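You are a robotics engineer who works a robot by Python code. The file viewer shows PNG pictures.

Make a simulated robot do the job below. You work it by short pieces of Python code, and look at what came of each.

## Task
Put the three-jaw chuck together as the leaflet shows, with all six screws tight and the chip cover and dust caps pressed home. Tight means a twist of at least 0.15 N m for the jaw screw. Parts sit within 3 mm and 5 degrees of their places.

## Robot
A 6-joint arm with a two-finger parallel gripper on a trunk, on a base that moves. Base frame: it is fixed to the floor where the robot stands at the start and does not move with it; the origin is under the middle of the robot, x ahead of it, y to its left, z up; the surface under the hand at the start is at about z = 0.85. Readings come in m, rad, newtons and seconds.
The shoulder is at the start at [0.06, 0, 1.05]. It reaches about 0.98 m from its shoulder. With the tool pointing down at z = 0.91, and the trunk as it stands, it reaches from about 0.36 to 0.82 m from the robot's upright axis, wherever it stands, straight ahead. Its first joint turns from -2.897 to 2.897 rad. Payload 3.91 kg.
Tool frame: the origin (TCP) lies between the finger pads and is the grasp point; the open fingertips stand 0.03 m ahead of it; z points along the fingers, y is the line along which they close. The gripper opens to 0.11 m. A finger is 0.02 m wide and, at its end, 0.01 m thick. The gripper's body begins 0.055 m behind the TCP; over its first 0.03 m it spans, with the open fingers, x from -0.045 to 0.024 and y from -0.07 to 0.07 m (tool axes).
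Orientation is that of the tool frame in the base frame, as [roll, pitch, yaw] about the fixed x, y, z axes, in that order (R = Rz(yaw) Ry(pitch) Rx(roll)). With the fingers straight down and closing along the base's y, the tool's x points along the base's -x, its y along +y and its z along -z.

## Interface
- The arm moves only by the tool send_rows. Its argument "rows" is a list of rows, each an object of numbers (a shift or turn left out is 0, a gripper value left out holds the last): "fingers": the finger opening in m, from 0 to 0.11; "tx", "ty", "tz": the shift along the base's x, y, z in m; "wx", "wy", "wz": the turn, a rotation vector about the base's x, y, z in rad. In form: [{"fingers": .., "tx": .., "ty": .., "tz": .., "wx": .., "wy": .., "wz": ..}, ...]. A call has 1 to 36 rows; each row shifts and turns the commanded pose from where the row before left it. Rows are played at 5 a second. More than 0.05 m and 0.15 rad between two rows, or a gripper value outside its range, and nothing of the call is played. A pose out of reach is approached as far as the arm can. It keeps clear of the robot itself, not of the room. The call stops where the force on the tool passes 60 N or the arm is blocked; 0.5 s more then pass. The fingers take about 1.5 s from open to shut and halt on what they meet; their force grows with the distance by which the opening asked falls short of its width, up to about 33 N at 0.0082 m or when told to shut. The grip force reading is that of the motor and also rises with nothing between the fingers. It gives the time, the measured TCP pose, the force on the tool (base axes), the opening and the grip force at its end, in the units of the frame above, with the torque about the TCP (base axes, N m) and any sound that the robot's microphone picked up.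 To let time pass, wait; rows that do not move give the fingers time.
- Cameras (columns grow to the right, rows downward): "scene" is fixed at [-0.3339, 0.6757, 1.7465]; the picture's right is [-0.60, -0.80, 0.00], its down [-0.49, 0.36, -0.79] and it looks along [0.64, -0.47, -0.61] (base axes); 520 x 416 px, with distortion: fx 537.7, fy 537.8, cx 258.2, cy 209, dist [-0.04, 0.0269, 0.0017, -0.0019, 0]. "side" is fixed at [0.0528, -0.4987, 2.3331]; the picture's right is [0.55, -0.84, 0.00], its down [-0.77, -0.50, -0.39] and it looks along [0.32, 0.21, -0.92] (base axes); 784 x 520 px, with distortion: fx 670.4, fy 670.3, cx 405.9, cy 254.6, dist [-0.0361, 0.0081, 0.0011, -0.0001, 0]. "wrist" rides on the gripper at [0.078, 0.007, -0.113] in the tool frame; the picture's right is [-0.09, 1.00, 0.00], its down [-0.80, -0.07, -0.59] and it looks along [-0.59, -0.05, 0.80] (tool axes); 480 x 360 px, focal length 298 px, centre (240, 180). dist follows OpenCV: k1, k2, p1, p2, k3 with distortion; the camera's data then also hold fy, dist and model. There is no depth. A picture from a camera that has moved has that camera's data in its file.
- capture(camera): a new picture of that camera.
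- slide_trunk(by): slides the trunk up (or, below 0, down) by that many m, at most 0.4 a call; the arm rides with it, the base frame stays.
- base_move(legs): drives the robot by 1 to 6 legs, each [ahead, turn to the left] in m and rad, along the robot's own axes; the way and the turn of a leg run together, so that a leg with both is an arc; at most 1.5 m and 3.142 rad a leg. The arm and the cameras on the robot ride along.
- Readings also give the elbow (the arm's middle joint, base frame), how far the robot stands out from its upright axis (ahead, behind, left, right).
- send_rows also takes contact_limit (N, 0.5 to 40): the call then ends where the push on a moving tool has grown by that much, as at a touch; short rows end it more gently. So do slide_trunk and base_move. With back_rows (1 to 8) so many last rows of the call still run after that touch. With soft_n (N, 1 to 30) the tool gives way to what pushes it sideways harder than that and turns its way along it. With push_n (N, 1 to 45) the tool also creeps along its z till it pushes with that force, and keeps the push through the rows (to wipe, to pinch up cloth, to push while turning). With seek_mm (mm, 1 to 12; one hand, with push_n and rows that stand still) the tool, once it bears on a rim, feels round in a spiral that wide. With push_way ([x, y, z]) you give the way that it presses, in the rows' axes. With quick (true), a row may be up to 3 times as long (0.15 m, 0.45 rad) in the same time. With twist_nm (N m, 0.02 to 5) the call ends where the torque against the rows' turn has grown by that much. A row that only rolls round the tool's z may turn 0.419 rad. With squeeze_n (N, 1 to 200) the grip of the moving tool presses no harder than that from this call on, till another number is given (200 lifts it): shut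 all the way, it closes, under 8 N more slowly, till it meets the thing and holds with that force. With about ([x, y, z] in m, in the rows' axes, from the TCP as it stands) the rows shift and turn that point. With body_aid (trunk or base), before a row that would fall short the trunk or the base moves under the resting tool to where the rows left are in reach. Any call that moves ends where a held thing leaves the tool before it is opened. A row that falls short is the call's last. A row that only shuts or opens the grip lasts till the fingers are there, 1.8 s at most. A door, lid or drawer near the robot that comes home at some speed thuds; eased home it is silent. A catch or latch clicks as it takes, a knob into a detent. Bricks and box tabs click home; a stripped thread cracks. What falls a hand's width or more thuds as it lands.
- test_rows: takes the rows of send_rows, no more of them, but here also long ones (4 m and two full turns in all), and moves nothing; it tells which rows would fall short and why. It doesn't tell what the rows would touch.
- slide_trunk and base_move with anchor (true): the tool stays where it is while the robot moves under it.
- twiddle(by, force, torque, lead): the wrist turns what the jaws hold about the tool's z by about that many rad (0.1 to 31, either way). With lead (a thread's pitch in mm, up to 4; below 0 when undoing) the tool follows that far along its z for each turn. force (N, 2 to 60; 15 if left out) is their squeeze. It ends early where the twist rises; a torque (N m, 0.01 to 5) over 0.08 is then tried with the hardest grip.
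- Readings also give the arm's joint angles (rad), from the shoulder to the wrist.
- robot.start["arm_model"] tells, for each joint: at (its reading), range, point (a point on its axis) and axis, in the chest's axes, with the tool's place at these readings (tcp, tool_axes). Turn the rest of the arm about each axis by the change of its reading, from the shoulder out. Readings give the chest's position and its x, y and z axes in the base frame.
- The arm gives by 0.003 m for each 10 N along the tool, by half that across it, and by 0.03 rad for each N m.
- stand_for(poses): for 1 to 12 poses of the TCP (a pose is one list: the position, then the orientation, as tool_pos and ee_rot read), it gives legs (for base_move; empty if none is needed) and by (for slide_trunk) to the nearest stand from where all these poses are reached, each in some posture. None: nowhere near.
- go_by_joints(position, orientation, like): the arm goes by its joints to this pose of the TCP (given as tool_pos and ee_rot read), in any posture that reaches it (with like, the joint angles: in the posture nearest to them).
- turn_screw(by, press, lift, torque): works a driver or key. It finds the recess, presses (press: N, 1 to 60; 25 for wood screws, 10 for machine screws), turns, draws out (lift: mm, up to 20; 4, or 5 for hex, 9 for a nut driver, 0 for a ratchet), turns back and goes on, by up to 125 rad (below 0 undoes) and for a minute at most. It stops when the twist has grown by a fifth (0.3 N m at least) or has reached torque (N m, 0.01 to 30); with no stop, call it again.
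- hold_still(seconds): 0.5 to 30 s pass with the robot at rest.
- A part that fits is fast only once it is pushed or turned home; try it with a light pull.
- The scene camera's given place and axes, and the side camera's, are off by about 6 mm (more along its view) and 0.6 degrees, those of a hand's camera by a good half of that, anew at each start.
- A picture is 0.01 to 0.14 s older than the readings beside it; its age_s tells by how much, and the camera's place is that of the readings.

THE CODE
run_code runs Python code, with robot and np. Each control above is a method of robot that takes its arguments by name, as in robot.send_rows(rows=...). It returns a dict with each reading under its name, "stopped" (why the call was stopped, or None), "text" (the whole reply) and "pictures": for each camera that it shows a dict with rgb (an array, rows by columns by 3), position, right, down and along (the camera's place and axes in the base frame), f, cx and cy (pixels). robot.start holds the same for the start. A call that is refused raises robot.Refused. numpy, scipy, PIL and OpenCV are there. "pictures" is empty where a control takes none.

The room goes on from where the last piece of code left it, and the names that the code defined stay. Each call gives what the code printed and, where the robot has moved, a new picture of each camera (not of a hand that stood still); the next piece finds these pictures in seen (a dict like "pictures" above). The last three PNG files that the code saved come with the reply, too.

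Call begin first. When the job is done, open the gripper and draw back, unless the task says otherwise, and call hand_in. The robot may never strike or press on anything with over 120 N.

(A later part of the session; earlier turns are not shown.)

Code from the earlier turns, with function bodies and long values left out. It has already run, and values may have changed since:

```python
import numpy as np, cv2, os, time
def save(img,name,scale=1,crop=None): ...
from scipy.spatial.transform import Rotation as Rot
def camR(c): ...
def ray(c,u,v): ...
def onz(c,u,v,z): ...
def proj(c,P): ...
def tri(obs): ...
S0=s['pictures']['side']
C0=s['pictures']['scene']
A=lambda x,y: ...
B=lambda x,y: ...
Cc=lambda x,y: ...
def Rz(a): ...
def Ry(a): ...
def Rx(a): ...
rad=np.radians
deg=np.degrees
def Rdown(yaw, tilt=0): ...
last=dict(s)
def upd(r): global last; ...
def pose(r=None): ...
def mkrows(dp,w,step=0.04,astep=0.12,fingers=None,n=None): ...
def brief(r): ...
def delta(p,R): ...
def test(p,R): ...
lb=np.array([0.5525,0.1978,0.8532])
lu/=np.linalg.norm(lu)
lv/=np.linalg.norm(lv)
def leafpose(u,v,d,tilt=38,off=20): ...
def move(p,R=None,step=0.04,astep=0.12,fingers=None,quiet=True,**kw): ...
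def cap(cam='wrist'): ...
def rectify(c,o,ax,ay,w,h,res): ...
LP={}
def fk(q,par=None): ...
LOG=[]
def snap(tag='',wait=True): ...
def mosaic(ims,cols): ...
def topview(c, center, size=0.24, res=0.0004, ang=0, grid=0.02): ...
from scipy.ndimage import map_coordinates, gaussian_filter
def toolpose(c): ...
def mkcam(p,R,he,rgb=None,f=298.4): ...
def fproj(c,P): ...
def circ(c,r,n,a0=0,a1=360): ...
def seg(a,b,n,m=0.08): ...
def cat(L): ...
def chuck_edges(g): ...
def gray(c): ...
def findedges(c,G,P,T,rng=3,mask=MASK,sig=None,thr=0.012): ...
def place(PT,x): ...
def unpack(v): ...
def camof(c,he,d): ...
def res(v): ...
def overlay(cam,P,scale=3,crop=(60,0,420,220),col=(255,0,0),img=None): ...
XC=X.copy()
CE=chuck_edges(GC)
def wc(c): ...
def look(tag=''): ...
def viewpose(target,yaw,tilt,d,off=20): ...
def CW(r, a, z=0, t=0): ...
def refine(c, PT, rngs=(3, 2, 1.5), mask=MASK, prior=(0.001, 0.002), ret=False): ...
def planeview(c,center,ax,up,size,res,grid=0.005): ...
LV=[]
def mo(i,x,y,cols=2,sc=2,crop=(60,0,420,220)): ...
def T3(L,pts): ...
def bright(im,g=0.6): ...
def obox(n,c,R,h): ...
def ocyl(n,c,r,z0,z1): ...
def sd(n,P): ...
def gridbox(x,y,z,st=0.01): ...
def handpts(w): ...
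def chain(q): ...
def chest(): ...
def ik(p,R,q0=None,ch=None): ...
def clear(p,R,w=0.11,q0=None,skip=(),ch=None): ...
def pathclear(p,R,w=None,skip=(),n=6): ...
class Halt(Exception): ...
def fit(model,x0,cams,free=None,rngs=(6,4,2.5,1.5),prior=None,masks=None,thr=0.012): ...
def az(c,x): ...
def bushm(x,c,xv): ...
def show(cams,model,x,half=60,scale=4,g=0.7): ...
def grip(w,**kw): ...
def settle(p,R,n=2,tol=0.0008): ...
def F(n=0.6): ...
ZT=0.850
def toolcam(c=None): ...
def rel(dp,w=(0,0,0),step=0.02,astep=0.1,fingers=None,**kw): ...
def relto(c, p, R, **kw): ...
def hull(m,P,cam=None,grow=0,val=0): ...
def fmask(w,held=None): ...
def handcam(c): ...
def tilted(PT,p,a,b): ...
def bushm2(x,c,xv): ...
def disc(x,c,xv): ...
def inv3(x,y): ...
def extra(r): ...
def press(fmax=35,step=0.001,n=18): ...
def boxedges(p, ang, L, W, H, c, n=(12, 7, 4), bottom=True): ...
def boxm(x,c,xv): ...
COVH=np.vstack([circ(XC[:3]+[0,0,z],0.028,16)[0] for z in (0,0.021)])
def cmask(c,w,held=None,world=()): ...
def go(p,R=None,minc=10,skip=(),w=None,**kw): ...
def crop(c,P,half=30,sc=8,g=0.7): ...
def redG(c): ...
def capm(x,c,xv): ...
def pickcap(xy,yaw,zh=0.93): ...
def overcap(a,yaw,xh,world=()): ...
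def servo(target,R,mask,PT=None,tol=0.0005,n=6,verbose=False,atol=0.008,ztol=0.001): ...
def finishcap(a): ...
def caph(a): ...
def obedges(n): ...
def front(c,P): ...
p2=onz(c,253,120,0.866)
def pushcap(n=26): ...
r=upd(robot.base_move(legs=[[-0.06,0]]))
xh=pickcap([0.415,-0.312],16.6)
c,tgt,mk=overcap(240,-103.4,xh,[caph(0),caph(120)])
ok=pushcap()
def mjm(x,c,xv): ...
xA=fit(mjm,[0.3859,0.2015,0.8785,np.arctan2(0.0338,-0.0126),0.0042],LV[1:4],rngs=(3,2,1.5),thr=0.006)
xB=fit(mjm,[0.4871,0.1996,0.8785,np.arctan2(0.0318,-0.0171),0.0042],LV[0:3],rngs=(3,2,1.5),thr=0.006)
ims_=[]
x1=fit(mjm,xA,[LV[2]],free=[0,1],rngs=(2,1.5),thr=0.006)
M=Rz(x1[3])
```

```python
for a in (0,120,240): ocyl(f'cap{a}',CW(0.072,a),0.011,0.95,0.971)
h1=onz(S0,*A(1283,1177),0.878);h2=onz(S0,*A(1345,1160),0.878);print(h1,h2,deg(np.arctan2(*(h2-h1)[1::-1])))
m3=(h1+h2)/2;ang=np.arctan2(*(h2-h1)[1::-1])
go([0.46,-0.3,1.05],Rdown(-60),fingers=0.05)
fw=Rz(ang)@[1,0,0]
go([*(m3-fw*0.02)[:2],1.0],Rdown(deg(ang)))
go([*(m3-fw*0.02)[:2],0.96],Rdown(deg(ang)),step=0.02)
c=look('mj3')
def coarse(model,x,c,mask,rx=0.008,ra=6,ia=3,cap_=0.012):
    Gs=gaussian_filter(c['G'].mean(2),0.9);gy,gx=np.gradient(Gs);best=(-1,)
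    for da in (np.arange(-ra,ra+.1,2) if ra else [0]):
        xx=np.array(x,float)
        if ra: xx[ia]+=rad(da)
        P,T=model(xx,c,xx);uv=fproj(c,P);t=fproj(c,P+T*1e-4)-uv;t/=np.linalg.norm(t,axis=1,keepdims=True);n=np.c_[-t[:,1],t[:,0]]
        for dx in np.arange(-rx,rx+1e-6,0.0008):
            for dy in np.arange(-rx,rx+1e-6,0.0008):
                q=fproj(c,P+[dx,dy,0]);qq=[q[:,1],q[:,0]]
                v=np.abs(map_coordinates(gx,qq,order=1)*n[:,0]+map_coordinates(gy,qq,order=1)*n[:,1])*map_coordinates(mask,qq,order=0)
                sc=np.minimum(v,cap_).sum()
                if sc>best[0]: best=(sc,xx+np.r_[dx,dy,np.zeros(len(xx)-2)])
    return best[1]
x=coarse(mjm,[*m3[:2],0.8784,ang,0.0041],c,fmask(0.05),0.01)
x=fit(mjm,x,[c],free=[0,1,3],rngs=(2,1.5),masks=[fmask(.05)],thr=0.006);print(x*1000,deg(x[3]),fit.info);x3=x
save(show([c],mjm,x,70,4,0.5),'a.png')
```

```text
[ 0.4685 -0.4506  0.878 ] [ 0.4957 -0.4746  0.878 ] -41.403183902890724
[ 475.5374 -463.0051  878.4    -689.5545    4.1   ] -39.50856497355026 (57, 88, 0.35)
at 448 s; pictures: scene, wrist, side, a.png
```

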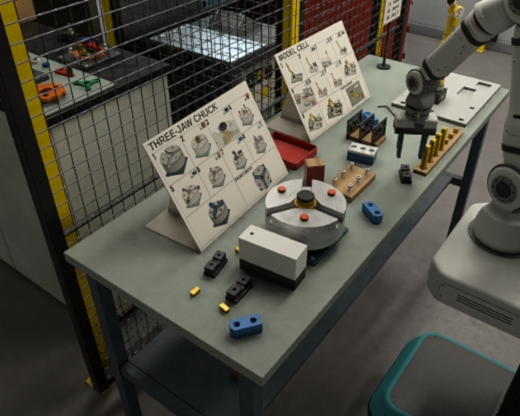

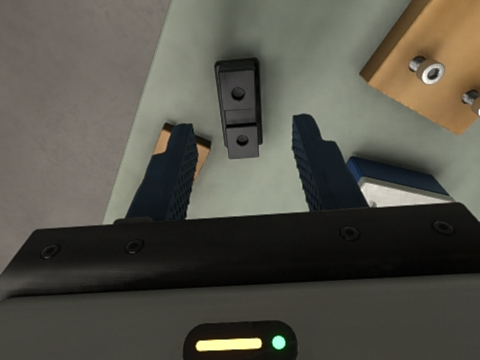

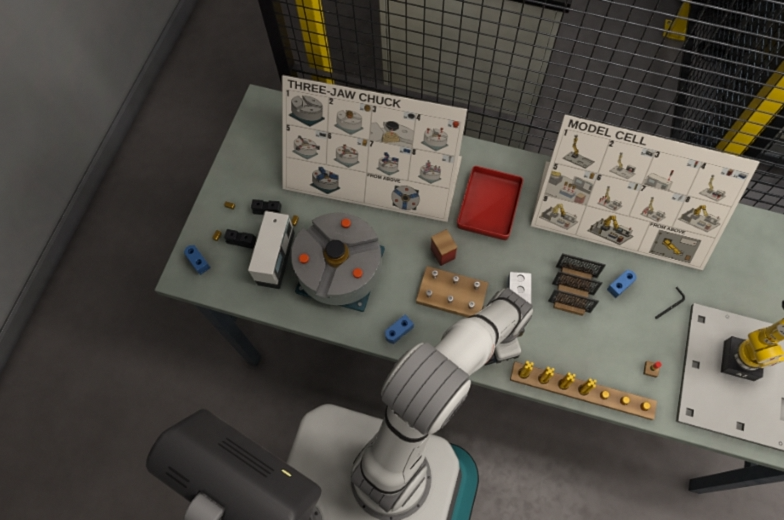

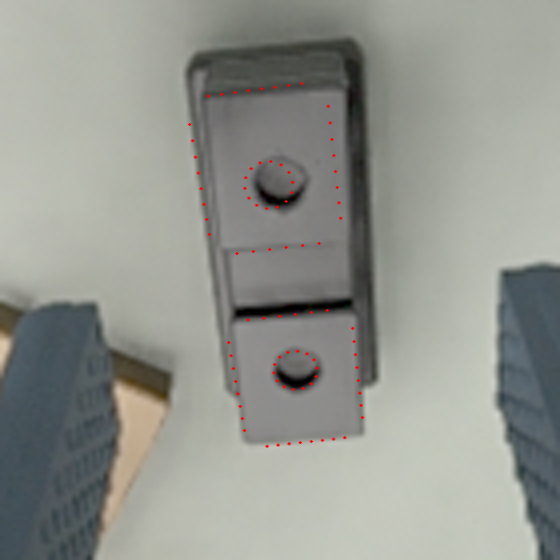

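```python
def mjm(x,c,xv):
    L,W,S=0.068,0.023,0.013;l=[]
    for sg in (1,-1):
        l+=[circ([sg*0.018,0,0],x[4],30),seg([sg*L/2,-W/2,0],[sg*L/2,W/2,0],8,.12),seg([sg*S/2,-W/2,0],[sg*S/2,W/2,0],6,.12)]
        for s2 in (1,-1): l.append(seg([sg*S/2,s2*W/2,0],[sg*L/2,s2*W/2,0],8,.1))
        l.append(seg([-L/2,sg*0.0155,-0.02],[0.015,sg*0.0155,-0.02],10,.1))
    P,T=cat(l);M=Rz(x[3])
    if len(x)>5: M=M@Ry(x[5])
    return P@M.T+x[:3],T@M.T
def findmj(x0,c,w,rx=0.005):
    x=coarse(mjm,x0,c,fmask(w),rx,cap_=0.02)
    return fit(mjm,x,[c],free=[0,1,3],rngs=(1.5,1.5,1.2),masks=[fmask(w)],thr=0.005)
x=findmj(x3,c,0.05);print(x*1000,deg(x[3]),fit.info);x3=x
save(show([c],mjm,x,70,4,0.5),'a.png')
GO=0.021
p=x[:3]-Rz(x[3])@[GO,0,0];p[2]=0.8915;print(clear(p,Rdown(deg(x[3])),0.044))
```

```text
[ 476.2637 -461.929   878.4    -741.301     4.1   ] -42.473417396382736 (107, 140, 0.23)
([(3, 'posts', 'hand'), (11, 'table', 'finger'), (14, 'posts', 'finger')], array([0.4 , 0.31, 0.  , 2.42, 0.  , 0.41, 0.63]), 0.0, 0.14)
at 448 s; pictures: a.png
```

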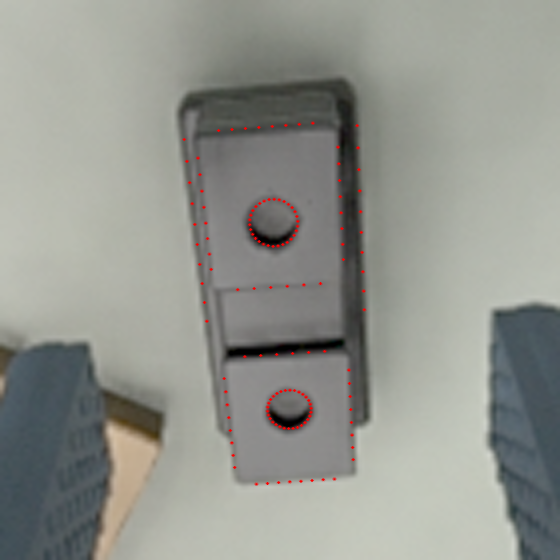

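```python
hi=wc(seen['wrist'])
save(np.hstack([cv2.resize(seen['scene']['rgb'][110:190,400:480],None,fx=6,fy=6,interpolation=cv2.INTER_CUBIC),cv2.resize(S0['rgb'][330:410,490:570],None,fx=6,fy=6,interpolation=cv2.INTER_CUBIC)]),'a.png')
print(onz(S0,*B(258,1090),0.868))
b=onz(S0,*B(258,1090),0.868)
for z in (0.91,0.92,0.93,0.94,0.95): print(z,(proj(S0,[b[0],b[1],z])-[490,330]+.5)*6+[480,0],(proj(C0,[b[0],b[1],z])-[400,110]+.5)*6)
print((proj(C0,b)-[400,110]+.5)*6)
```

```text
[ 0.4766 -0.5339  0.868 ]
0.91 [[706.7996 229.2605]] [[128.0771 256.0657]]
0.92 [[711.4865 222.742 ]] [[131.7071 238.7975]]
0.93 [[716.2338 216.139 ]] [[135.3621 221.4011]]
0.94 [[721.0429 209.4497]] [[139.0421 203.8751]]
0.95 [[725.9147 202.6725]] [[142.7476 186.2182]]
[[113.0974 327.2212]]
at 448 s; pictures: a.png
```

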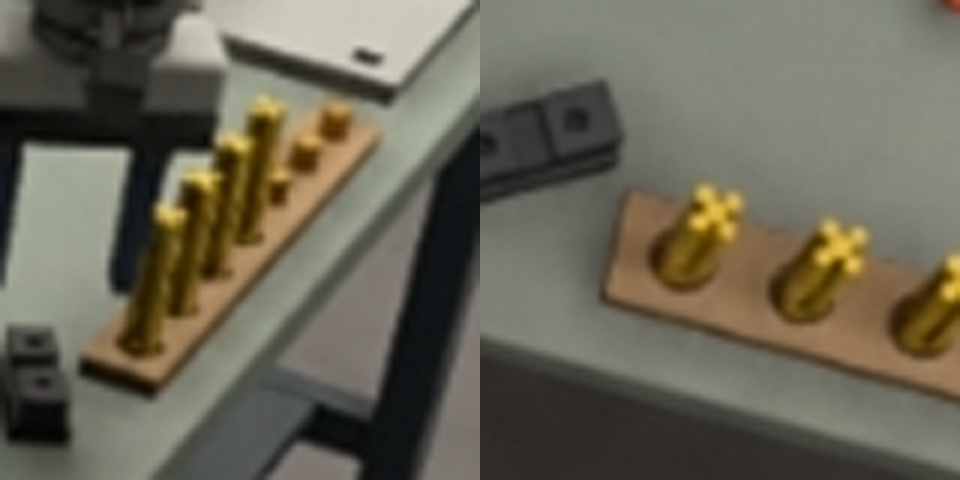

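```python
def pickmj(x,w=0.044):
    R=Rdown(deg(x[3]));p=x[:3]-Rz(x[3])@[GO,0,0]
    grip(w);go([p[0],p[1],0.93],R,step=0.015,minc=5)
    c=look('mj');x=findmj(x,c,w,0.003);print('mj',x[:2],deg(x[3]),fit.info)
    R=Rdown(deg(x[3]));p=x[:3]-Rz(x[3])@[GO,0,0];p[2]=0.8915
    r=relto(c,p,R,step=0.008,contact_limit=5);assert not r['stopped']
    r=grip(0,squeeze_n=200);F();brief(last);assert 0.02<last['gripper_width']<0.026
    c=look();h0=fit(mjm,[GO,0,0.8784-0.8915,0,0.0041,0],[handcam(c)],free=[0,1,2,3],rngs=(3,2,1.5),masks=[fmask(.023)],thr=0.005,prior=np.array([.003,.001,.001,.02,1,.03]));print('on table',h0*1000,fit.info,c['tp'][2]);zg=c['tp'][2]
    rel([0,0,0.012],step=0.004);rel([0,0,0.06],step=0.015);print(F())
    c=look();h=handcam(c);h1=fit(mjm,h0,[h],free=[0,1,2,3,5],rngs=(3,2,1.5),masks=[fmask(.023)],thr=0.005,prior=np.array([.003,.001,.001,.02,1,.03]));print('held',h1*1000,fit.info)
    save(show([h],mjm,h1,70,4,0.5),'a.png');return h1,zg
hm,zg=pickmj(x3)
```

```text
mj [ 0.4769 -0.4619] -42.822874950371734 (104, 140, 0.2)
t 453.1 p [ 0.4605 -0.4484  0.8935] rot [3.136 0.    2.397] F [0.7, 1.0, 0.8] T [-0.07, 0.0, 0.03] w 0.0241 g 33.4 stop: None
on table [ 20.5067  -0.1438 -12.2358   6.5772   4.1      0.    ] (68, 140, 0.47) 0.8931110818592725
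(array([-0.7,  0.2, -4.5]), array([ 0.04,  0.03, -0.02]))
held [ 19.9232  -0.6174 -11.3924  -5.3938   4.1     20.938 ] (59, 140, 0.21)
at 457 s; pictures: scene, wrist, side, a.png
```

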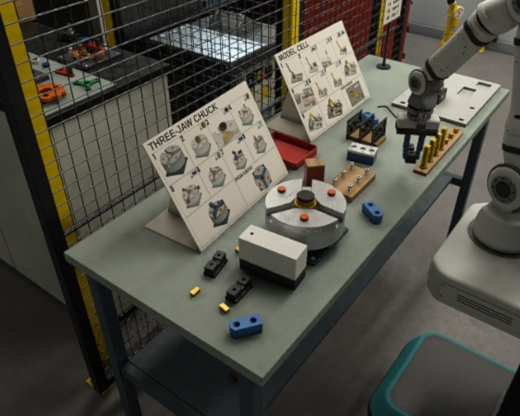

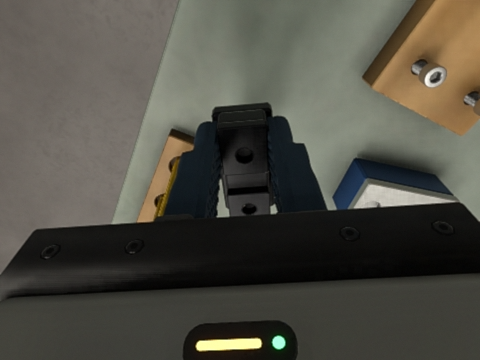

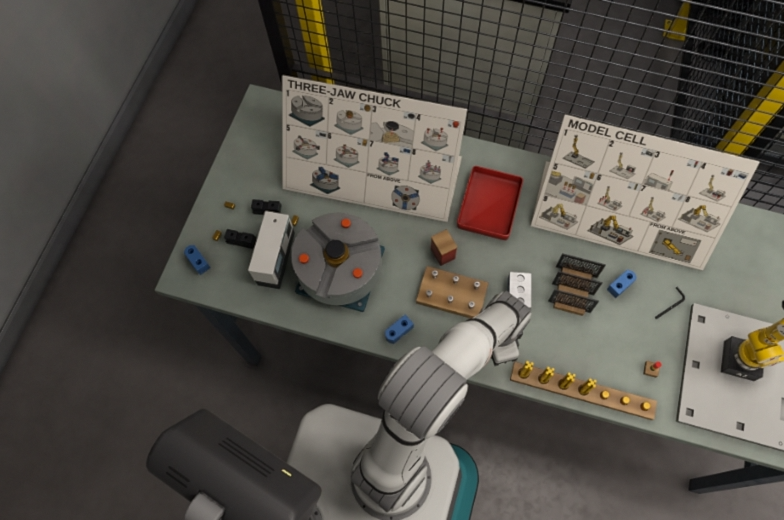

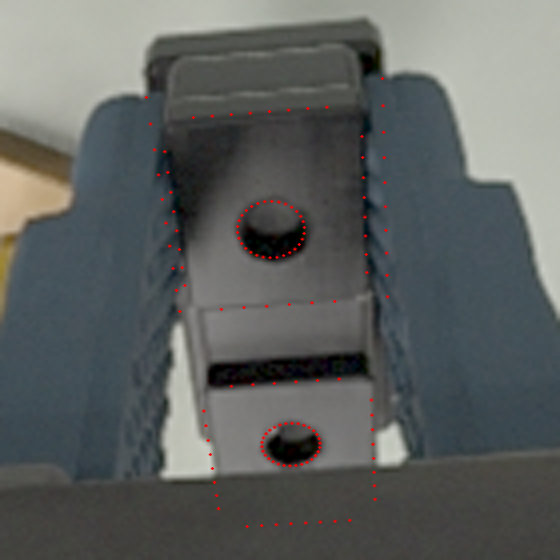

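```python
def shift(a,b,box):
    x0,y0,x1,y1=box;g0=np.sqrt(a['rgb'][y0:y1,x0:x1].mean(2)).astype(np.float32);g1=np.sqrt(b['rgb'][y0:y1,x0:x1].mean(2)).astype(np.float32)
    M=np.eye(2,3,dtype=np.float32)
    try: cv2.findTransformECC(g0,g1,M,cv2.MOTION_TRANSLATION,(3,100,1e-5),None,1)
    except Exception as e: return None
    return M[:,2]
print('rear',shift(LOG[-2],LOG[-1],(230,142,260,170)),'front',shift(LOG[-2],LOG[-1],(234,184,264,212)))
HELD0=LOG[-1]
def inslot(a,P=None):
    A_=XC[3]+rad(a);return np.array([np.cos(A_),np.sin(A_),0]),np.array([-np.sin(A_),np.cos(A_),0])
def slotco(p,a):
    er,et=inslot(a);d=np.array(p)-XC[:3];return np.array([d@er,d@et,d[2]])
def mjhover(a,yaw,world):
    R=Rdown(yaw);er,et=inslot(a)
    go([*pose()[0][:2],1.06]);go(CW(0.1,a,0.1),R,astep=0.1)
    held=gridbox((-0.057,0.015),(-.016,.016),(0.013,0.043),1)
    tgt=CW(0.075,a,0.075);go(tgt,R);c=look();mk=cmask(c,0.024,held,world)
    c=servo(tgt,R,mk,tol=0.001,atol=0.005)
    return c,R
WORLD=[COVH,caph(0),caph(120),caph(240)]
go([0.5,-0.3,1.06],Rdown(40))
c,R=mjhover(300,136.6,WORLD);save(overlay(c,place(CE,XC)[0],2),'a.png')
relto(c,CW(0.145,300,0.043+0.008),R,step=0.015)
r=rel([0,0,-0.012],step=0.0008,contact_limit=2);f=F();c=look();print(f,slotco(c['tp'],300)*1000)
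```

```text
rear [-0.0028  0.028 ] front [0.1272 0.0238]
 servo 1 [ 0.02 -0.1  -0.3 ] [-0.18  0.11  0.06] corr [ 0.  -0.6  0.3] 67 0.14
  STOP: stopped in row 11: the force on the tool changed by as much as was ask
(array([-0.3, -1. , -3.5]), array([-0.07, -0.09, -0.01])) [145.796    1.4122  42.387 ]
at 472 s; pictures: scene, wrist, side, a.png
```

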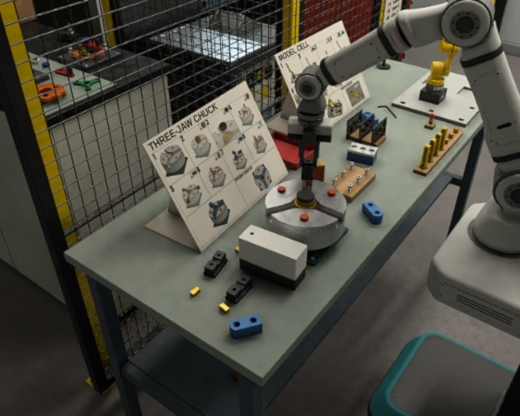

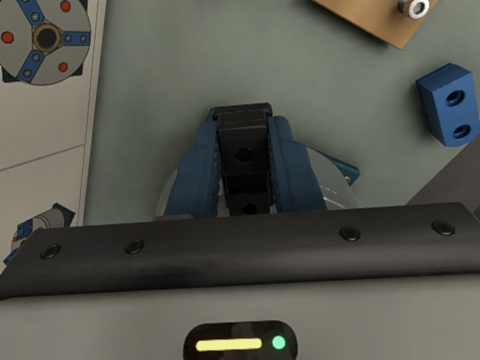

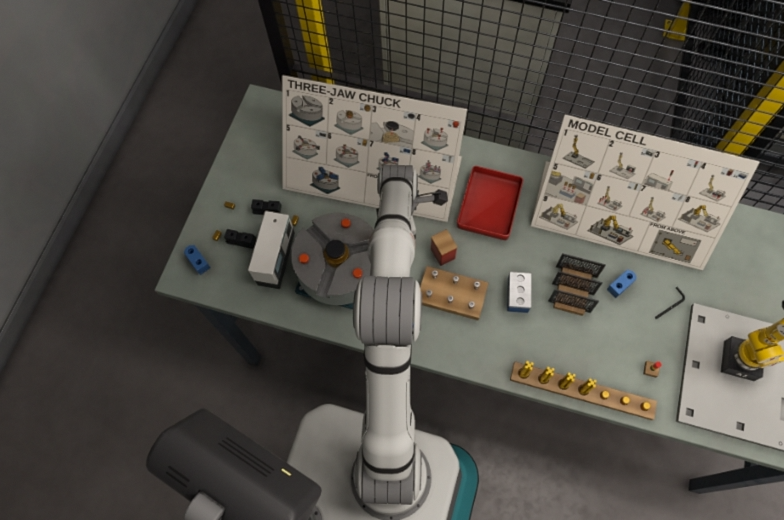

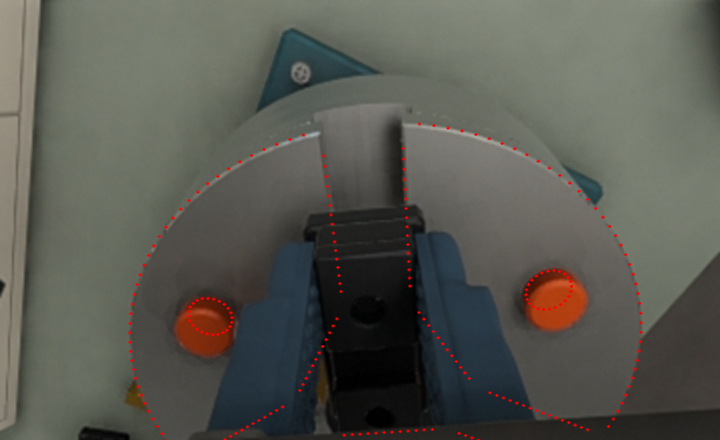

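```python
def rservo(target,R,tol=0.0006,n=5,atol=0.006):
    for i in range(n+1):
        c=look();dp=np.array(target)-c['tp'];w=Rot.from_matrix(R@c['tR'].T).as_rotvec()
        if (np.abs(dp).max()<tol and np.linalg.norm(w)<atol*1.3) or i==n: print(' rservo',i,np.round(dp*1000,1),np.round(deg(w),2));return c
        g=1 if np.linalg.norm(dp)>0.003 else 0.6
        rel(dp*g,w*0.6 if np.linalg.norm(w)>atol else (0,0,0),step=0.01)
def mjenter(a,R,ztouch):
    er,et=inslot(a)
    rel([0,0,0.004],step=0.004);c=look()
    relto(c,CW(0.162,a,ztouch+0.003),R,step=0.01)
    c=look();r=relto(c,CW(0.162,a,ztouch-0.023),R,step=0.006,contact_limit=3);assert not r['stopped']
    c=rservo(CW(0.159,a,ztouch-0.023),R)
    r=rel(-er*0.014,step=0.001,contact_limit=4);f=F();c=look();print('at',slotco(c['tp'],a)*1000,'F',f[0]@er,f[0]@et,f[0][2],'T',f[1])
    return r
zt=slotco(c['tp'],300)[2]
r=mjenter(300,R,zt)
```

```text
rservo 1 [ 0.6 -0.   0.3] [-0.17 -0.07  0.04]
at [145.6019  -0.8859  18.293 ] F 1.0656518025983208 2.6578913137333045 -4.1 T [-0.06 -0.08 -0.12]
at 482 s; pictures: scene, wrist, side
```

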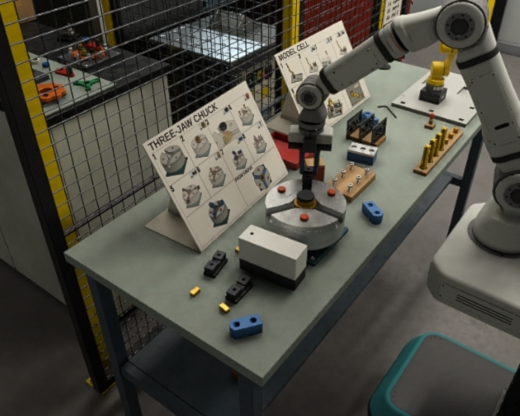

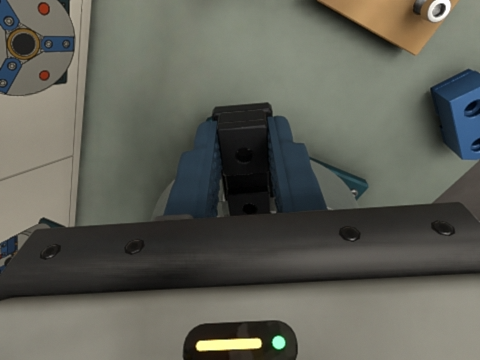

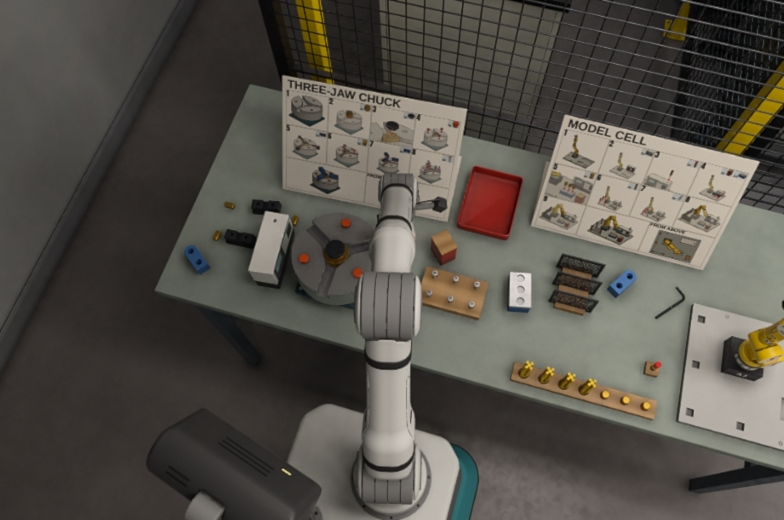

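```python
def mjslide(a,rend=0.1135):
    er,et=inslot(a)
    for i in range(8):
        f,_=F();co=slotco(pose()[0],a);print('  ',np.round(co*1000,1),round(f@er,1),round(f@et,1),f[2])
        if co[0]<rend+0.0012: break
        d=-er*min(0.009,co[0]-rend)+et*np.clip((f@et)*0.00025,-.001,.001)*(abs(f@et)>1.2)+np.array([0,0,1])*np.clip((f[2]+3)*0.0002,-.0008,.0008)*(abs(f[2]+3)>2.5)
        r=rel(d,step=0.002,contact_limit=8)
        if r['stopped']: return False
    return True
print(mjslide(300))
```

```text
[144.2  -1.3  18.4] 0.1 2.0 -3.5
   [134.5  -0.3  16.9] 0.0 0.1 -5.9
   [125.   -0.2  18. ] -0.1 0.5 -5.0
   [118.8  -0.8  17.9] 1.3 3.3 -4.4
   [111.7  -0.9  18. ] 0.6 0.4 -4.9
True
at 491 s; pictures: scene, wrist, side
```

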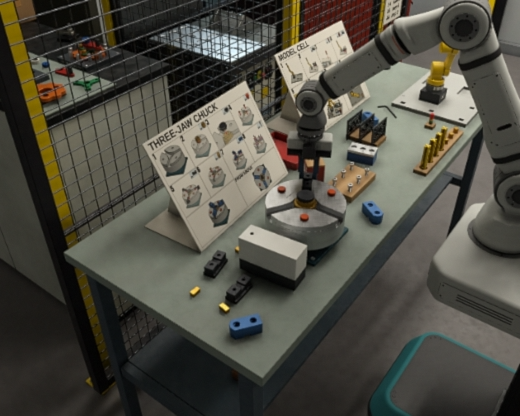

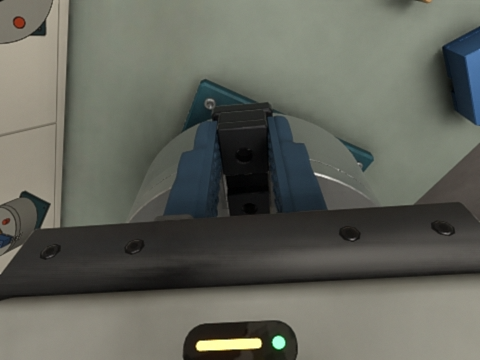

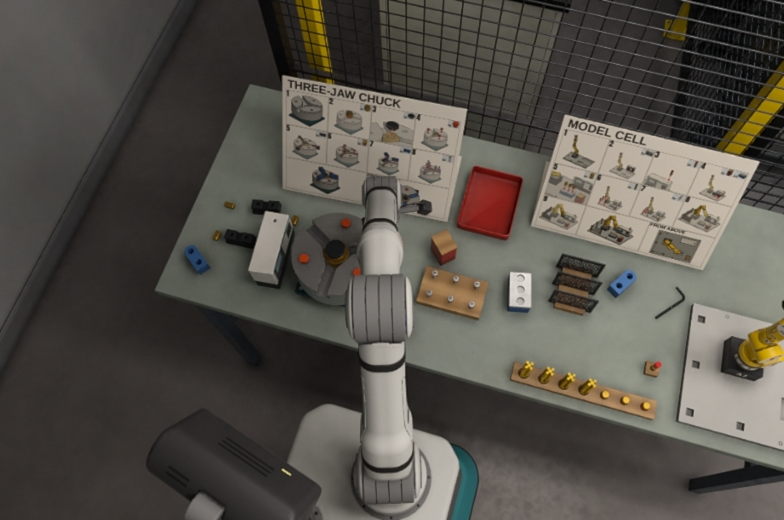

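```python
er,et=inslot(300)
grip(0.04);rel(er*0.034,step=0.01);grip(0.001)
im=rectify(LP[5],lb+lu*0.265+lv*0.085,lu,-lv,0.085,0.085,0.0001)
gr=gaussian_filter(im.mean(2),2)
# outer circle of the body and the holes
f=im.astype(float);red=(f[...,0]-f[...,1]>50)&(f[...,1]<80)&(f[...,0]-f[...,2]>60)
n,lab,st,cen=cv2.connectedComponentsWithStats(red.astype(np.uint8));cc=[cen[i] for i in range(1,n) if 2000<st[i,4]<6000 and abs(st[i,2]-st[i,3])<12];print(cc)
ce=np.mean(cc,0);sc=np.mean([np.linalg.norm(q-ce) for q in cc])/72;print(ce,sc)
outs=[]
for q in cc:
    d=-(q-ce)/np.linalg.norm(q-ce);nn=np.array([-d[1],d[0]])
    Rr,Tt=np.meshgrid(np.arange(15,110,0.1),np.arange(-16,16,0.1));U=ce+(Rr[...,None]*d+Tt[...,None]*nn)*sc
    o=cv2.remap(im,U[...,0].astype(np.float32),U[...,1].astype(np.float32),cv2.INTER_CUBIC);o=bright(o)
    for r_ in range(20,110,5): cv2.line(o,((r_-15)*10,0),((r_-15)*10,30 if r_%10==0 else 15),(255,0,0),1)
    for r_ in (45,81): cv2.drawMarker(o,((r_-15)*10,160),(0,255,0),cv2.MARKER_CROSS,20)
    outs.append(o)
save(np.vstack(outs),'a.png')
```

```text
[array([412.8374, 170.5554]), array([195.163 , 549.3243]), array([631.2979, 549.632 ])]
[413.0994 423.1705] 3.502903745862857
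at 494 s; pictures: scene, wrist, side, a.png
```

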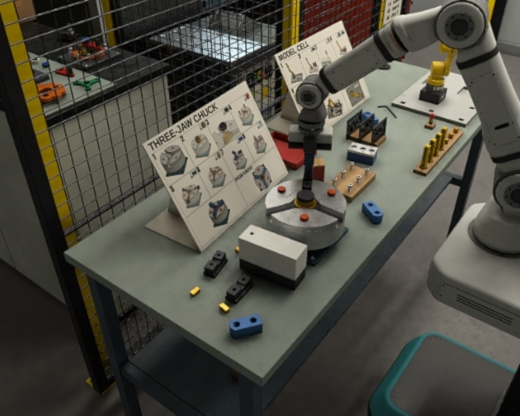

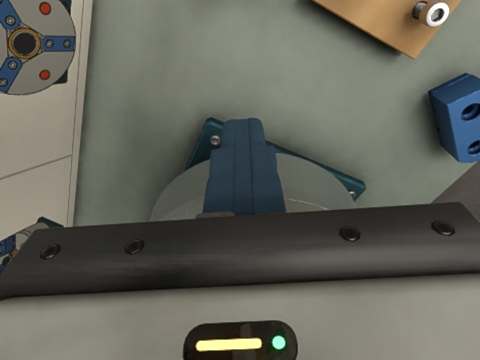

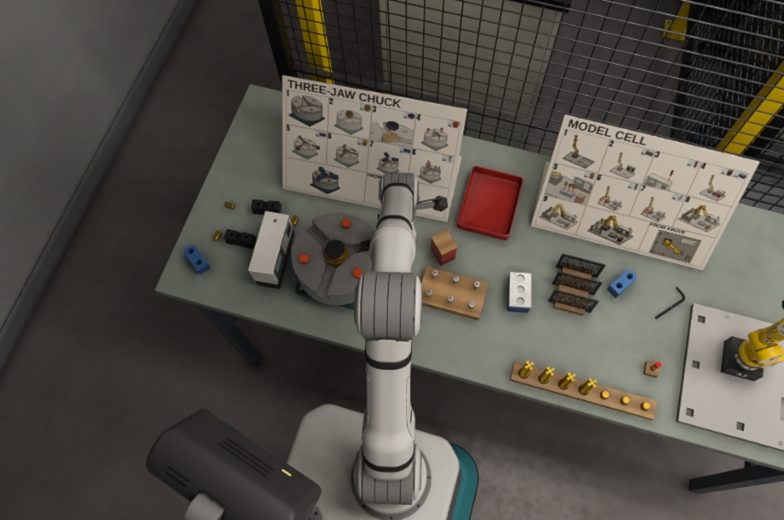

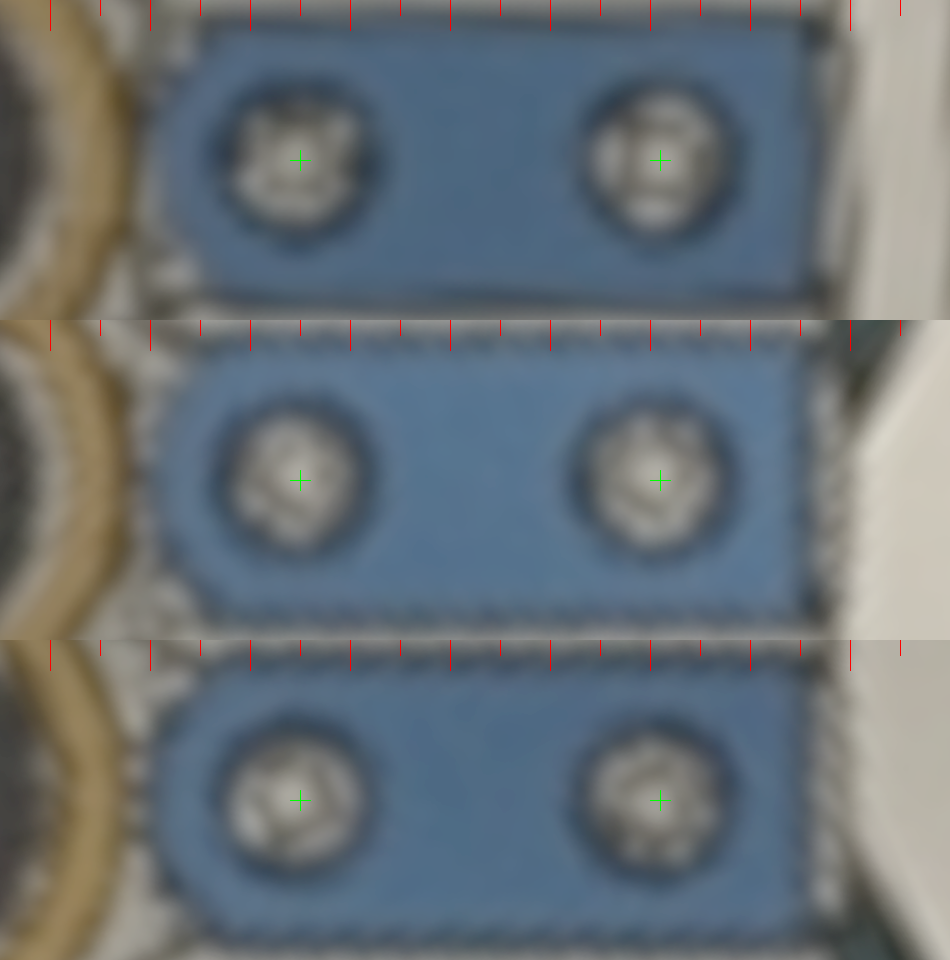

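```python
def mjpush(a,R):
    er,et=inslot(a);c=look()
    relto(c,CW(0.141,a,0.0195),R,step=0.005)
    r=rel(-er*0.027,step=0.002,contact_limit=8);f,_=F();print('  ',np.round(slotco(pose()[0],a)*1000,1),f@er,f@et,f[2])
    if not r['stopped']:
        r=rel(-er*0.014,step=0.001,contact_limit=8);f,_=F();c=look();print('  ',np.round(slotco(c['tp'],a)*1000,1),f@er,f@et,f[2],extra(r)[1:])
    rel(er*0.006,step=0.003);rel([0,0,0.06],fingers=0.05)
def mjcheck(a,R,world):
    go(CW(0.06,a,0.08),R);c=look();c=refine(c,place(CE,XC),mask=cmask(c,0.05,None,world))
    def topm(x,c,xv):
        P,T=mjm(x,c,xv);k=P[:,2]>x[2]-0.005;return P[k],T[k]
    x=fit(topm,[*CW(0.062,a,0.004),XC[3]+rad(a),0.0041],[c],free=[0,1,3],rngs=(3,2,1.5),masks=[fmask(.05)],thr=0.005)
    print('jaw at',np.round(slotco(x[:3],a)*1000,1),round(deg(x[3]-XC[3])-a,2),fit.info);save(show([c],topm,x,70,4,0.5),'a.png');return x
mjpush(300,R)
MJ={}
MJ[300]=mjcheck(300,R,WORLD)
```

```text
[116.1   0.6  18. ] 0.3233723318257081 -1.0702477914060857 0.3
  STOP: stopped in row 15: the force on the tool changed by as much as was ask
   [104.    0.2  16.7] 3.3200661477627476 -0.16480526229410292 0.5 []
jaw at [60.8  0.2  4. ] 0.33 (102, 120, 0.29)
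at 508 s; pictures: scene, wrist, side, a.png
```

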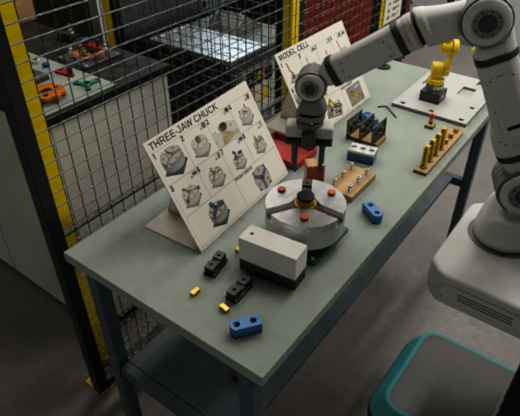

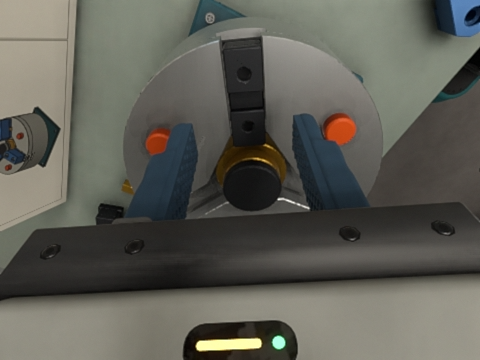

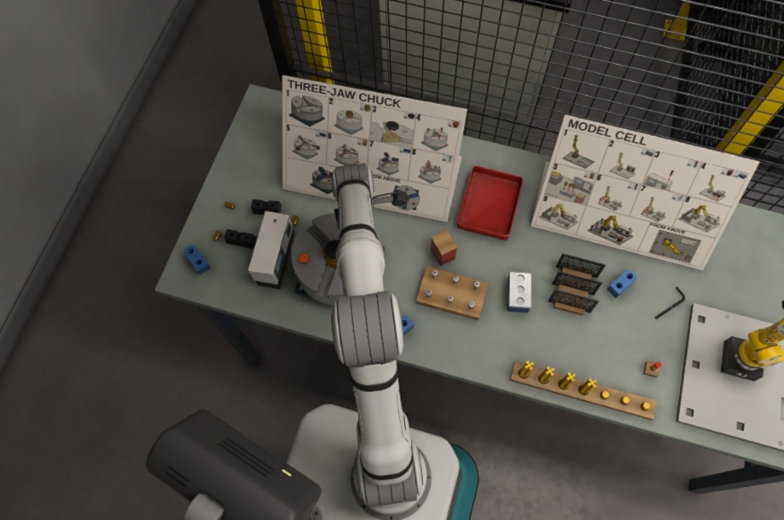

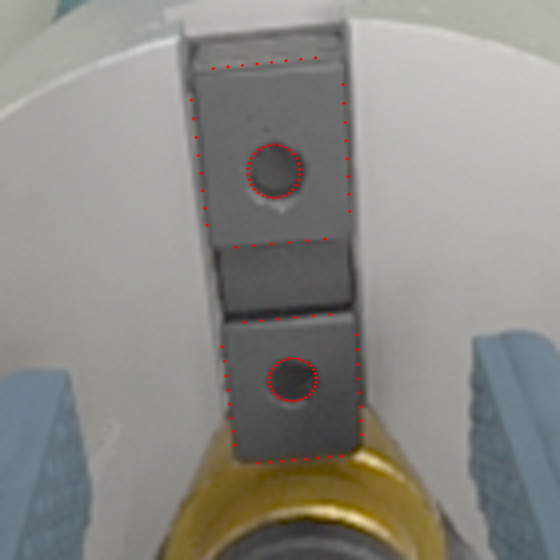

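```python
xA2=xA.copy();xA2[3]-=np.pi;xA2[4]=0.0041
go([0.45,-0.03,1.08],Rdown(70));go([0.41,0.12,1.06],Rdown(0))
p=xA2[:3]-Rz(xA2[3])@[GO,0,0];go([p[0],p[1],1.02],Rdown(deg(xA2[3])),fingers=0.044)
print(clear([p[0],p[1],0.8915],Rdown(deg(xA2[3])),0.044))
hm,zg=pickmj(xA2)
print('rear',shift(LOG[-2],LOG[-1],(230,142,260,170)),'front',shift(LOG[-2],LOG[-1],(234,184,264,212)))
```

```text
([(11, 'table', 'finger'), (42, 'box', 'hand'), (56, 'box', 'arm')], array([-0.9 ,  0.94,  0.  ,  1.18, -0.  ,  1.02,  2.4 ]), 0.0, 0.6)
mj [0.3855 0.201 ] -69.25316425866559 (111, 140, 0.22)
t 521.5 p [0.3782 0.2213 0.8914] rot [ 3.141 -0.001  1.931] F [0.2, 0.6, 0.3] T [-0.03, -0.02, 0.0] w 0.0239 g 33.1 stop: None
on table [ 22.4641  -0.399  -14.1837  -1.6857   4.1      0.    ] (66, 140, 0.19) 0.8917166711920363
(array([ 0.3, -0.4, -4. ]), array([0.04, 0.05, 0.  ]))
held [ 23.1696  -0.3823 -15.0881  -4.0033   4.1    -14.4876] (69, 140, 0.28)
rear [-0.0936  0.0801] front [-0.0533  0.0406]
at 525 s; pictures: scene, wrist, side, a.png
```

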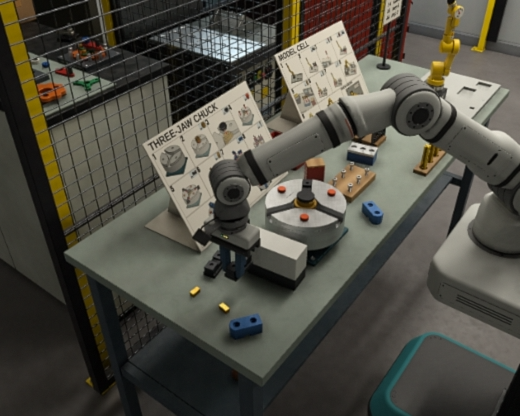

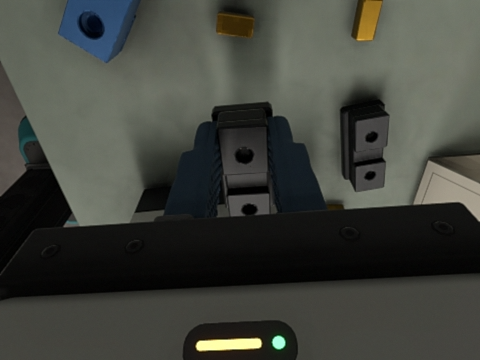

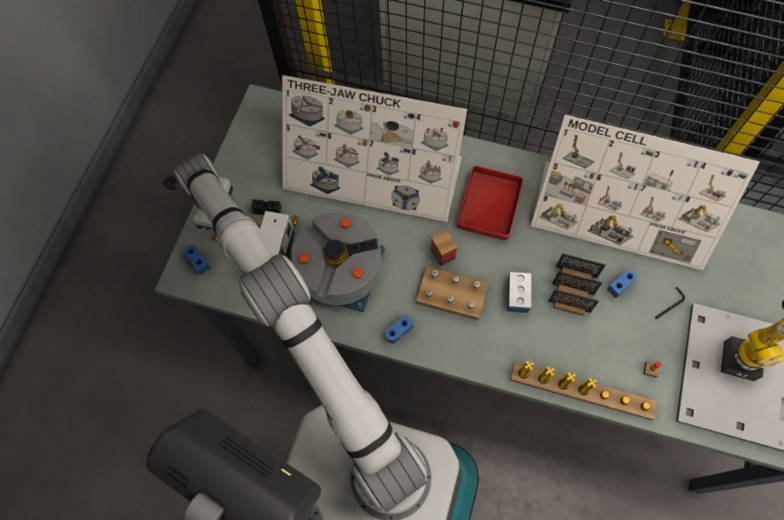

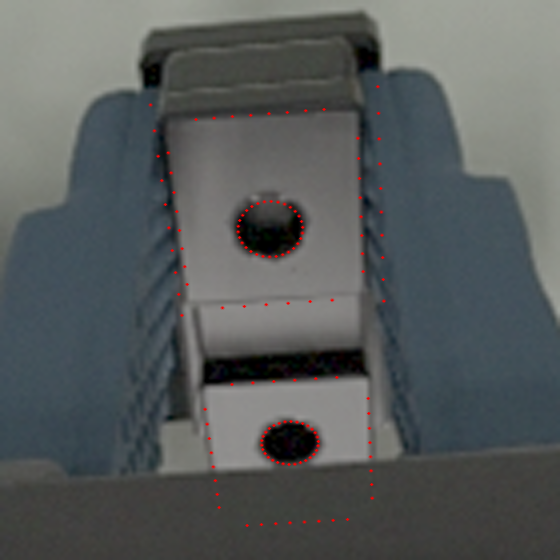

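```python
def mjbox(a): return gridbox((0.026,0.098),(-.012,.012),(0,0.004),1)@Rz(XC[3]+rad(a)).T+XC[:3]
def mjfull(a,yaw,world):
    c,R=mjhover(a,yaw,world)
    relto(c,CW(0.145,a,0.043+0.007),R,step=0.015)
    r=rel([0,0,-0.012],step=0.0008,contact_limit=2);assert r['stopped'];f=F();c=look();co=slotco(c['tp'],a);print('touch',f[0],co*1000,'expected',(zg-0.85)*1000-0.5)
    assert abs(co[2]-(zg-0.8505))<0.002
    r=mjenter(a,R,co[2]);return R,r
go([0.378,0.22,1.06],step=0.03);go([0.37,0.05,1.06],Rdown(-10))
R,r=mjfull(180,16.6,WORLD)
if not r['stopped']:
    if mjslide(180):
        er,et=inslot(180);grip(0.04);rel(er*0.034,step=0.01);grip(0.001);mjpush(180,R);MJ[180]=mjcheck(180,R,WORLD)
```

```text
servo 0 [-0.18 -0.13 -0.79] [ 0.04 -0.06  0.11] corr [ 0.7 -0.3 -0.4] 74 0.15
  STOP: stopped in row 14: the force on the tool changed by as much as was ask
touch [-0.3  0.3 -2.9] [143.7092  -2.307   40.6538] expected 41.21667119203637
 rservo 5 [ 0.7 -0.6 -1.5] [-0.11 -0.05  0.15]
  STOP: stopped in row 10: the force on the tool changed by as much as was ask
at [152.3674   0.2296  18.6563] F 0.7379594803120412 -0.3246780026696947 -3.8 T [0.   0.07 0.05]
at 553 s; pictures: scene, wrist, side
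```

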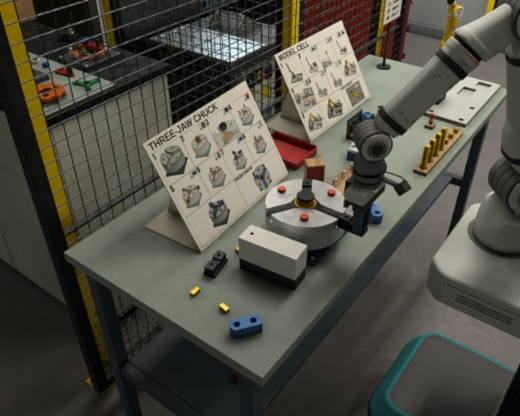

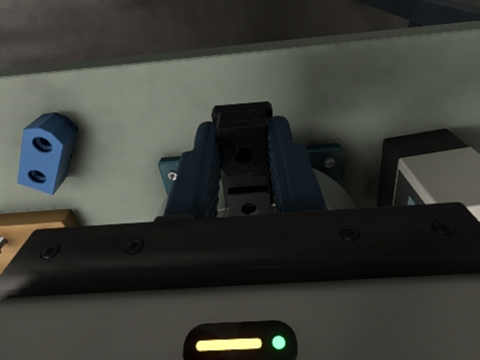

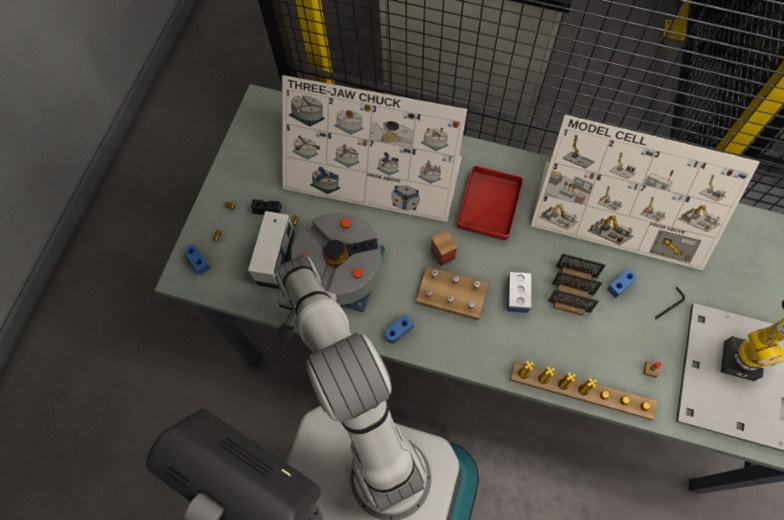

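```python
er,et=inslot(180)
def FT(a,n=1.0):
    er,et=inslot(a);f,t=F(n);M=np.array([er,et,[0,0,1]]);print('  pos',np.round(slotco(pose()[0],a)*1000,1),'F',np.round(M@f,1),'T',np.round(M@t,2));return M@f,M@t
FT(180)
rel([0,0,-0.0008]);FT(180)
for i in range(4):
    rel(-er*0.001);f,t=FT(180)
    if f[0]>6: break
```

```text
pos [152.8   0.1  17.6] F [-0.2 -0.7 -3.4] T [-0.01 -0.08  0.06]
  pos [152.6  -0.1  17.1] F [ 0.   0.7 -4.2] T [ 0.   -0.09  0.01]
  pos [149.9  -0.3  16.3] F [-0.3 -0.1 -3.8] T [-0.03 -0.03  0.01]
  pos [149.3   0.7  16.5] F [ 0.6 -0.2 -5.2] T [-0.04 -0.09 -0.03]
  pos [147.4   0.   16.2] F [-0.2  0.8 -4.5] T [ 0.03 -0.08 -0.02]
  pos [147.4  -0.5  16.8] F [-0.2  0.9 -4.5] T [ 0.   -0.1  -0.03]
at 561 s; pictures: scene, wrist, side
```

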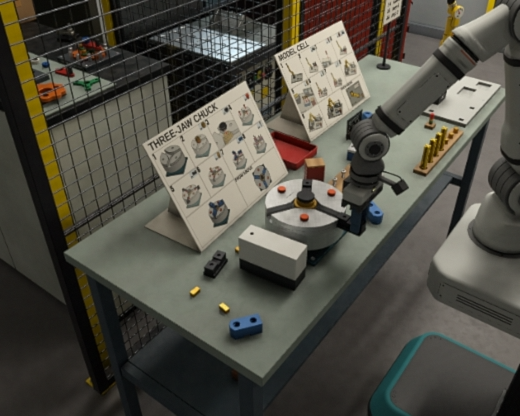

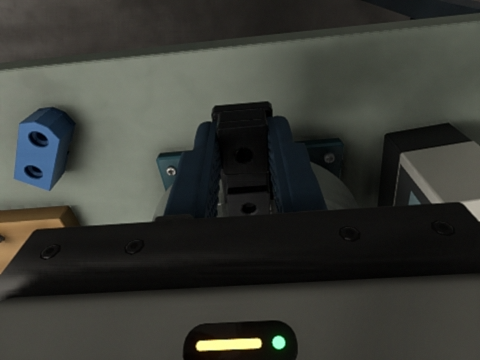

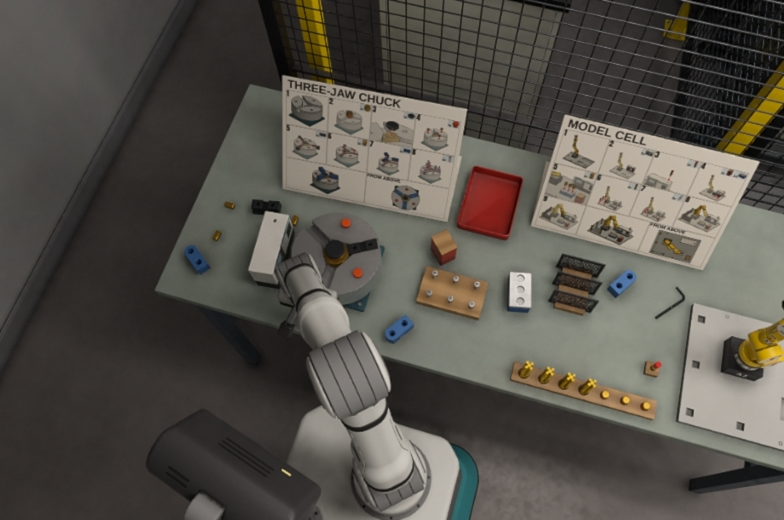

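```python
if mjslide(180):
    er,et=inslot(180);grip(0.04);rel(er*0.034,step=0.01);grip(0.001);mjpush(180,R);MJ[180]=mjcheck(180,R,WORLD)
```

```text
[147.4  -0.5  16.8] 0.7 -0.5 -3.2
   [139.4  -0.2  17.5] 1.0 -2.3 -4.4
   [129.5   0.5  17.5] -0.1 -0.6 -3.4
   [121.7  -0.8  18. ] 0.5 -2.1 -3.5
   [112.7  -0.6  15.9] -1.4 1.3 -3.5
   [114.9  -1.6  19. ] 0.7279600922808183 -0.00860837072287028 -0.2
  STOP: stopped in row 14: the force on the tool changed by as much as was ask
   [105.   -0.9  19.5] 2.700199936286489 0.6549200745727988 -0.7 []
jaw at [61.5  0.1  4. ] -1.03 (108, 120, 0.23)
at 586 s; pictures: scene, wrist, side, a.png
```

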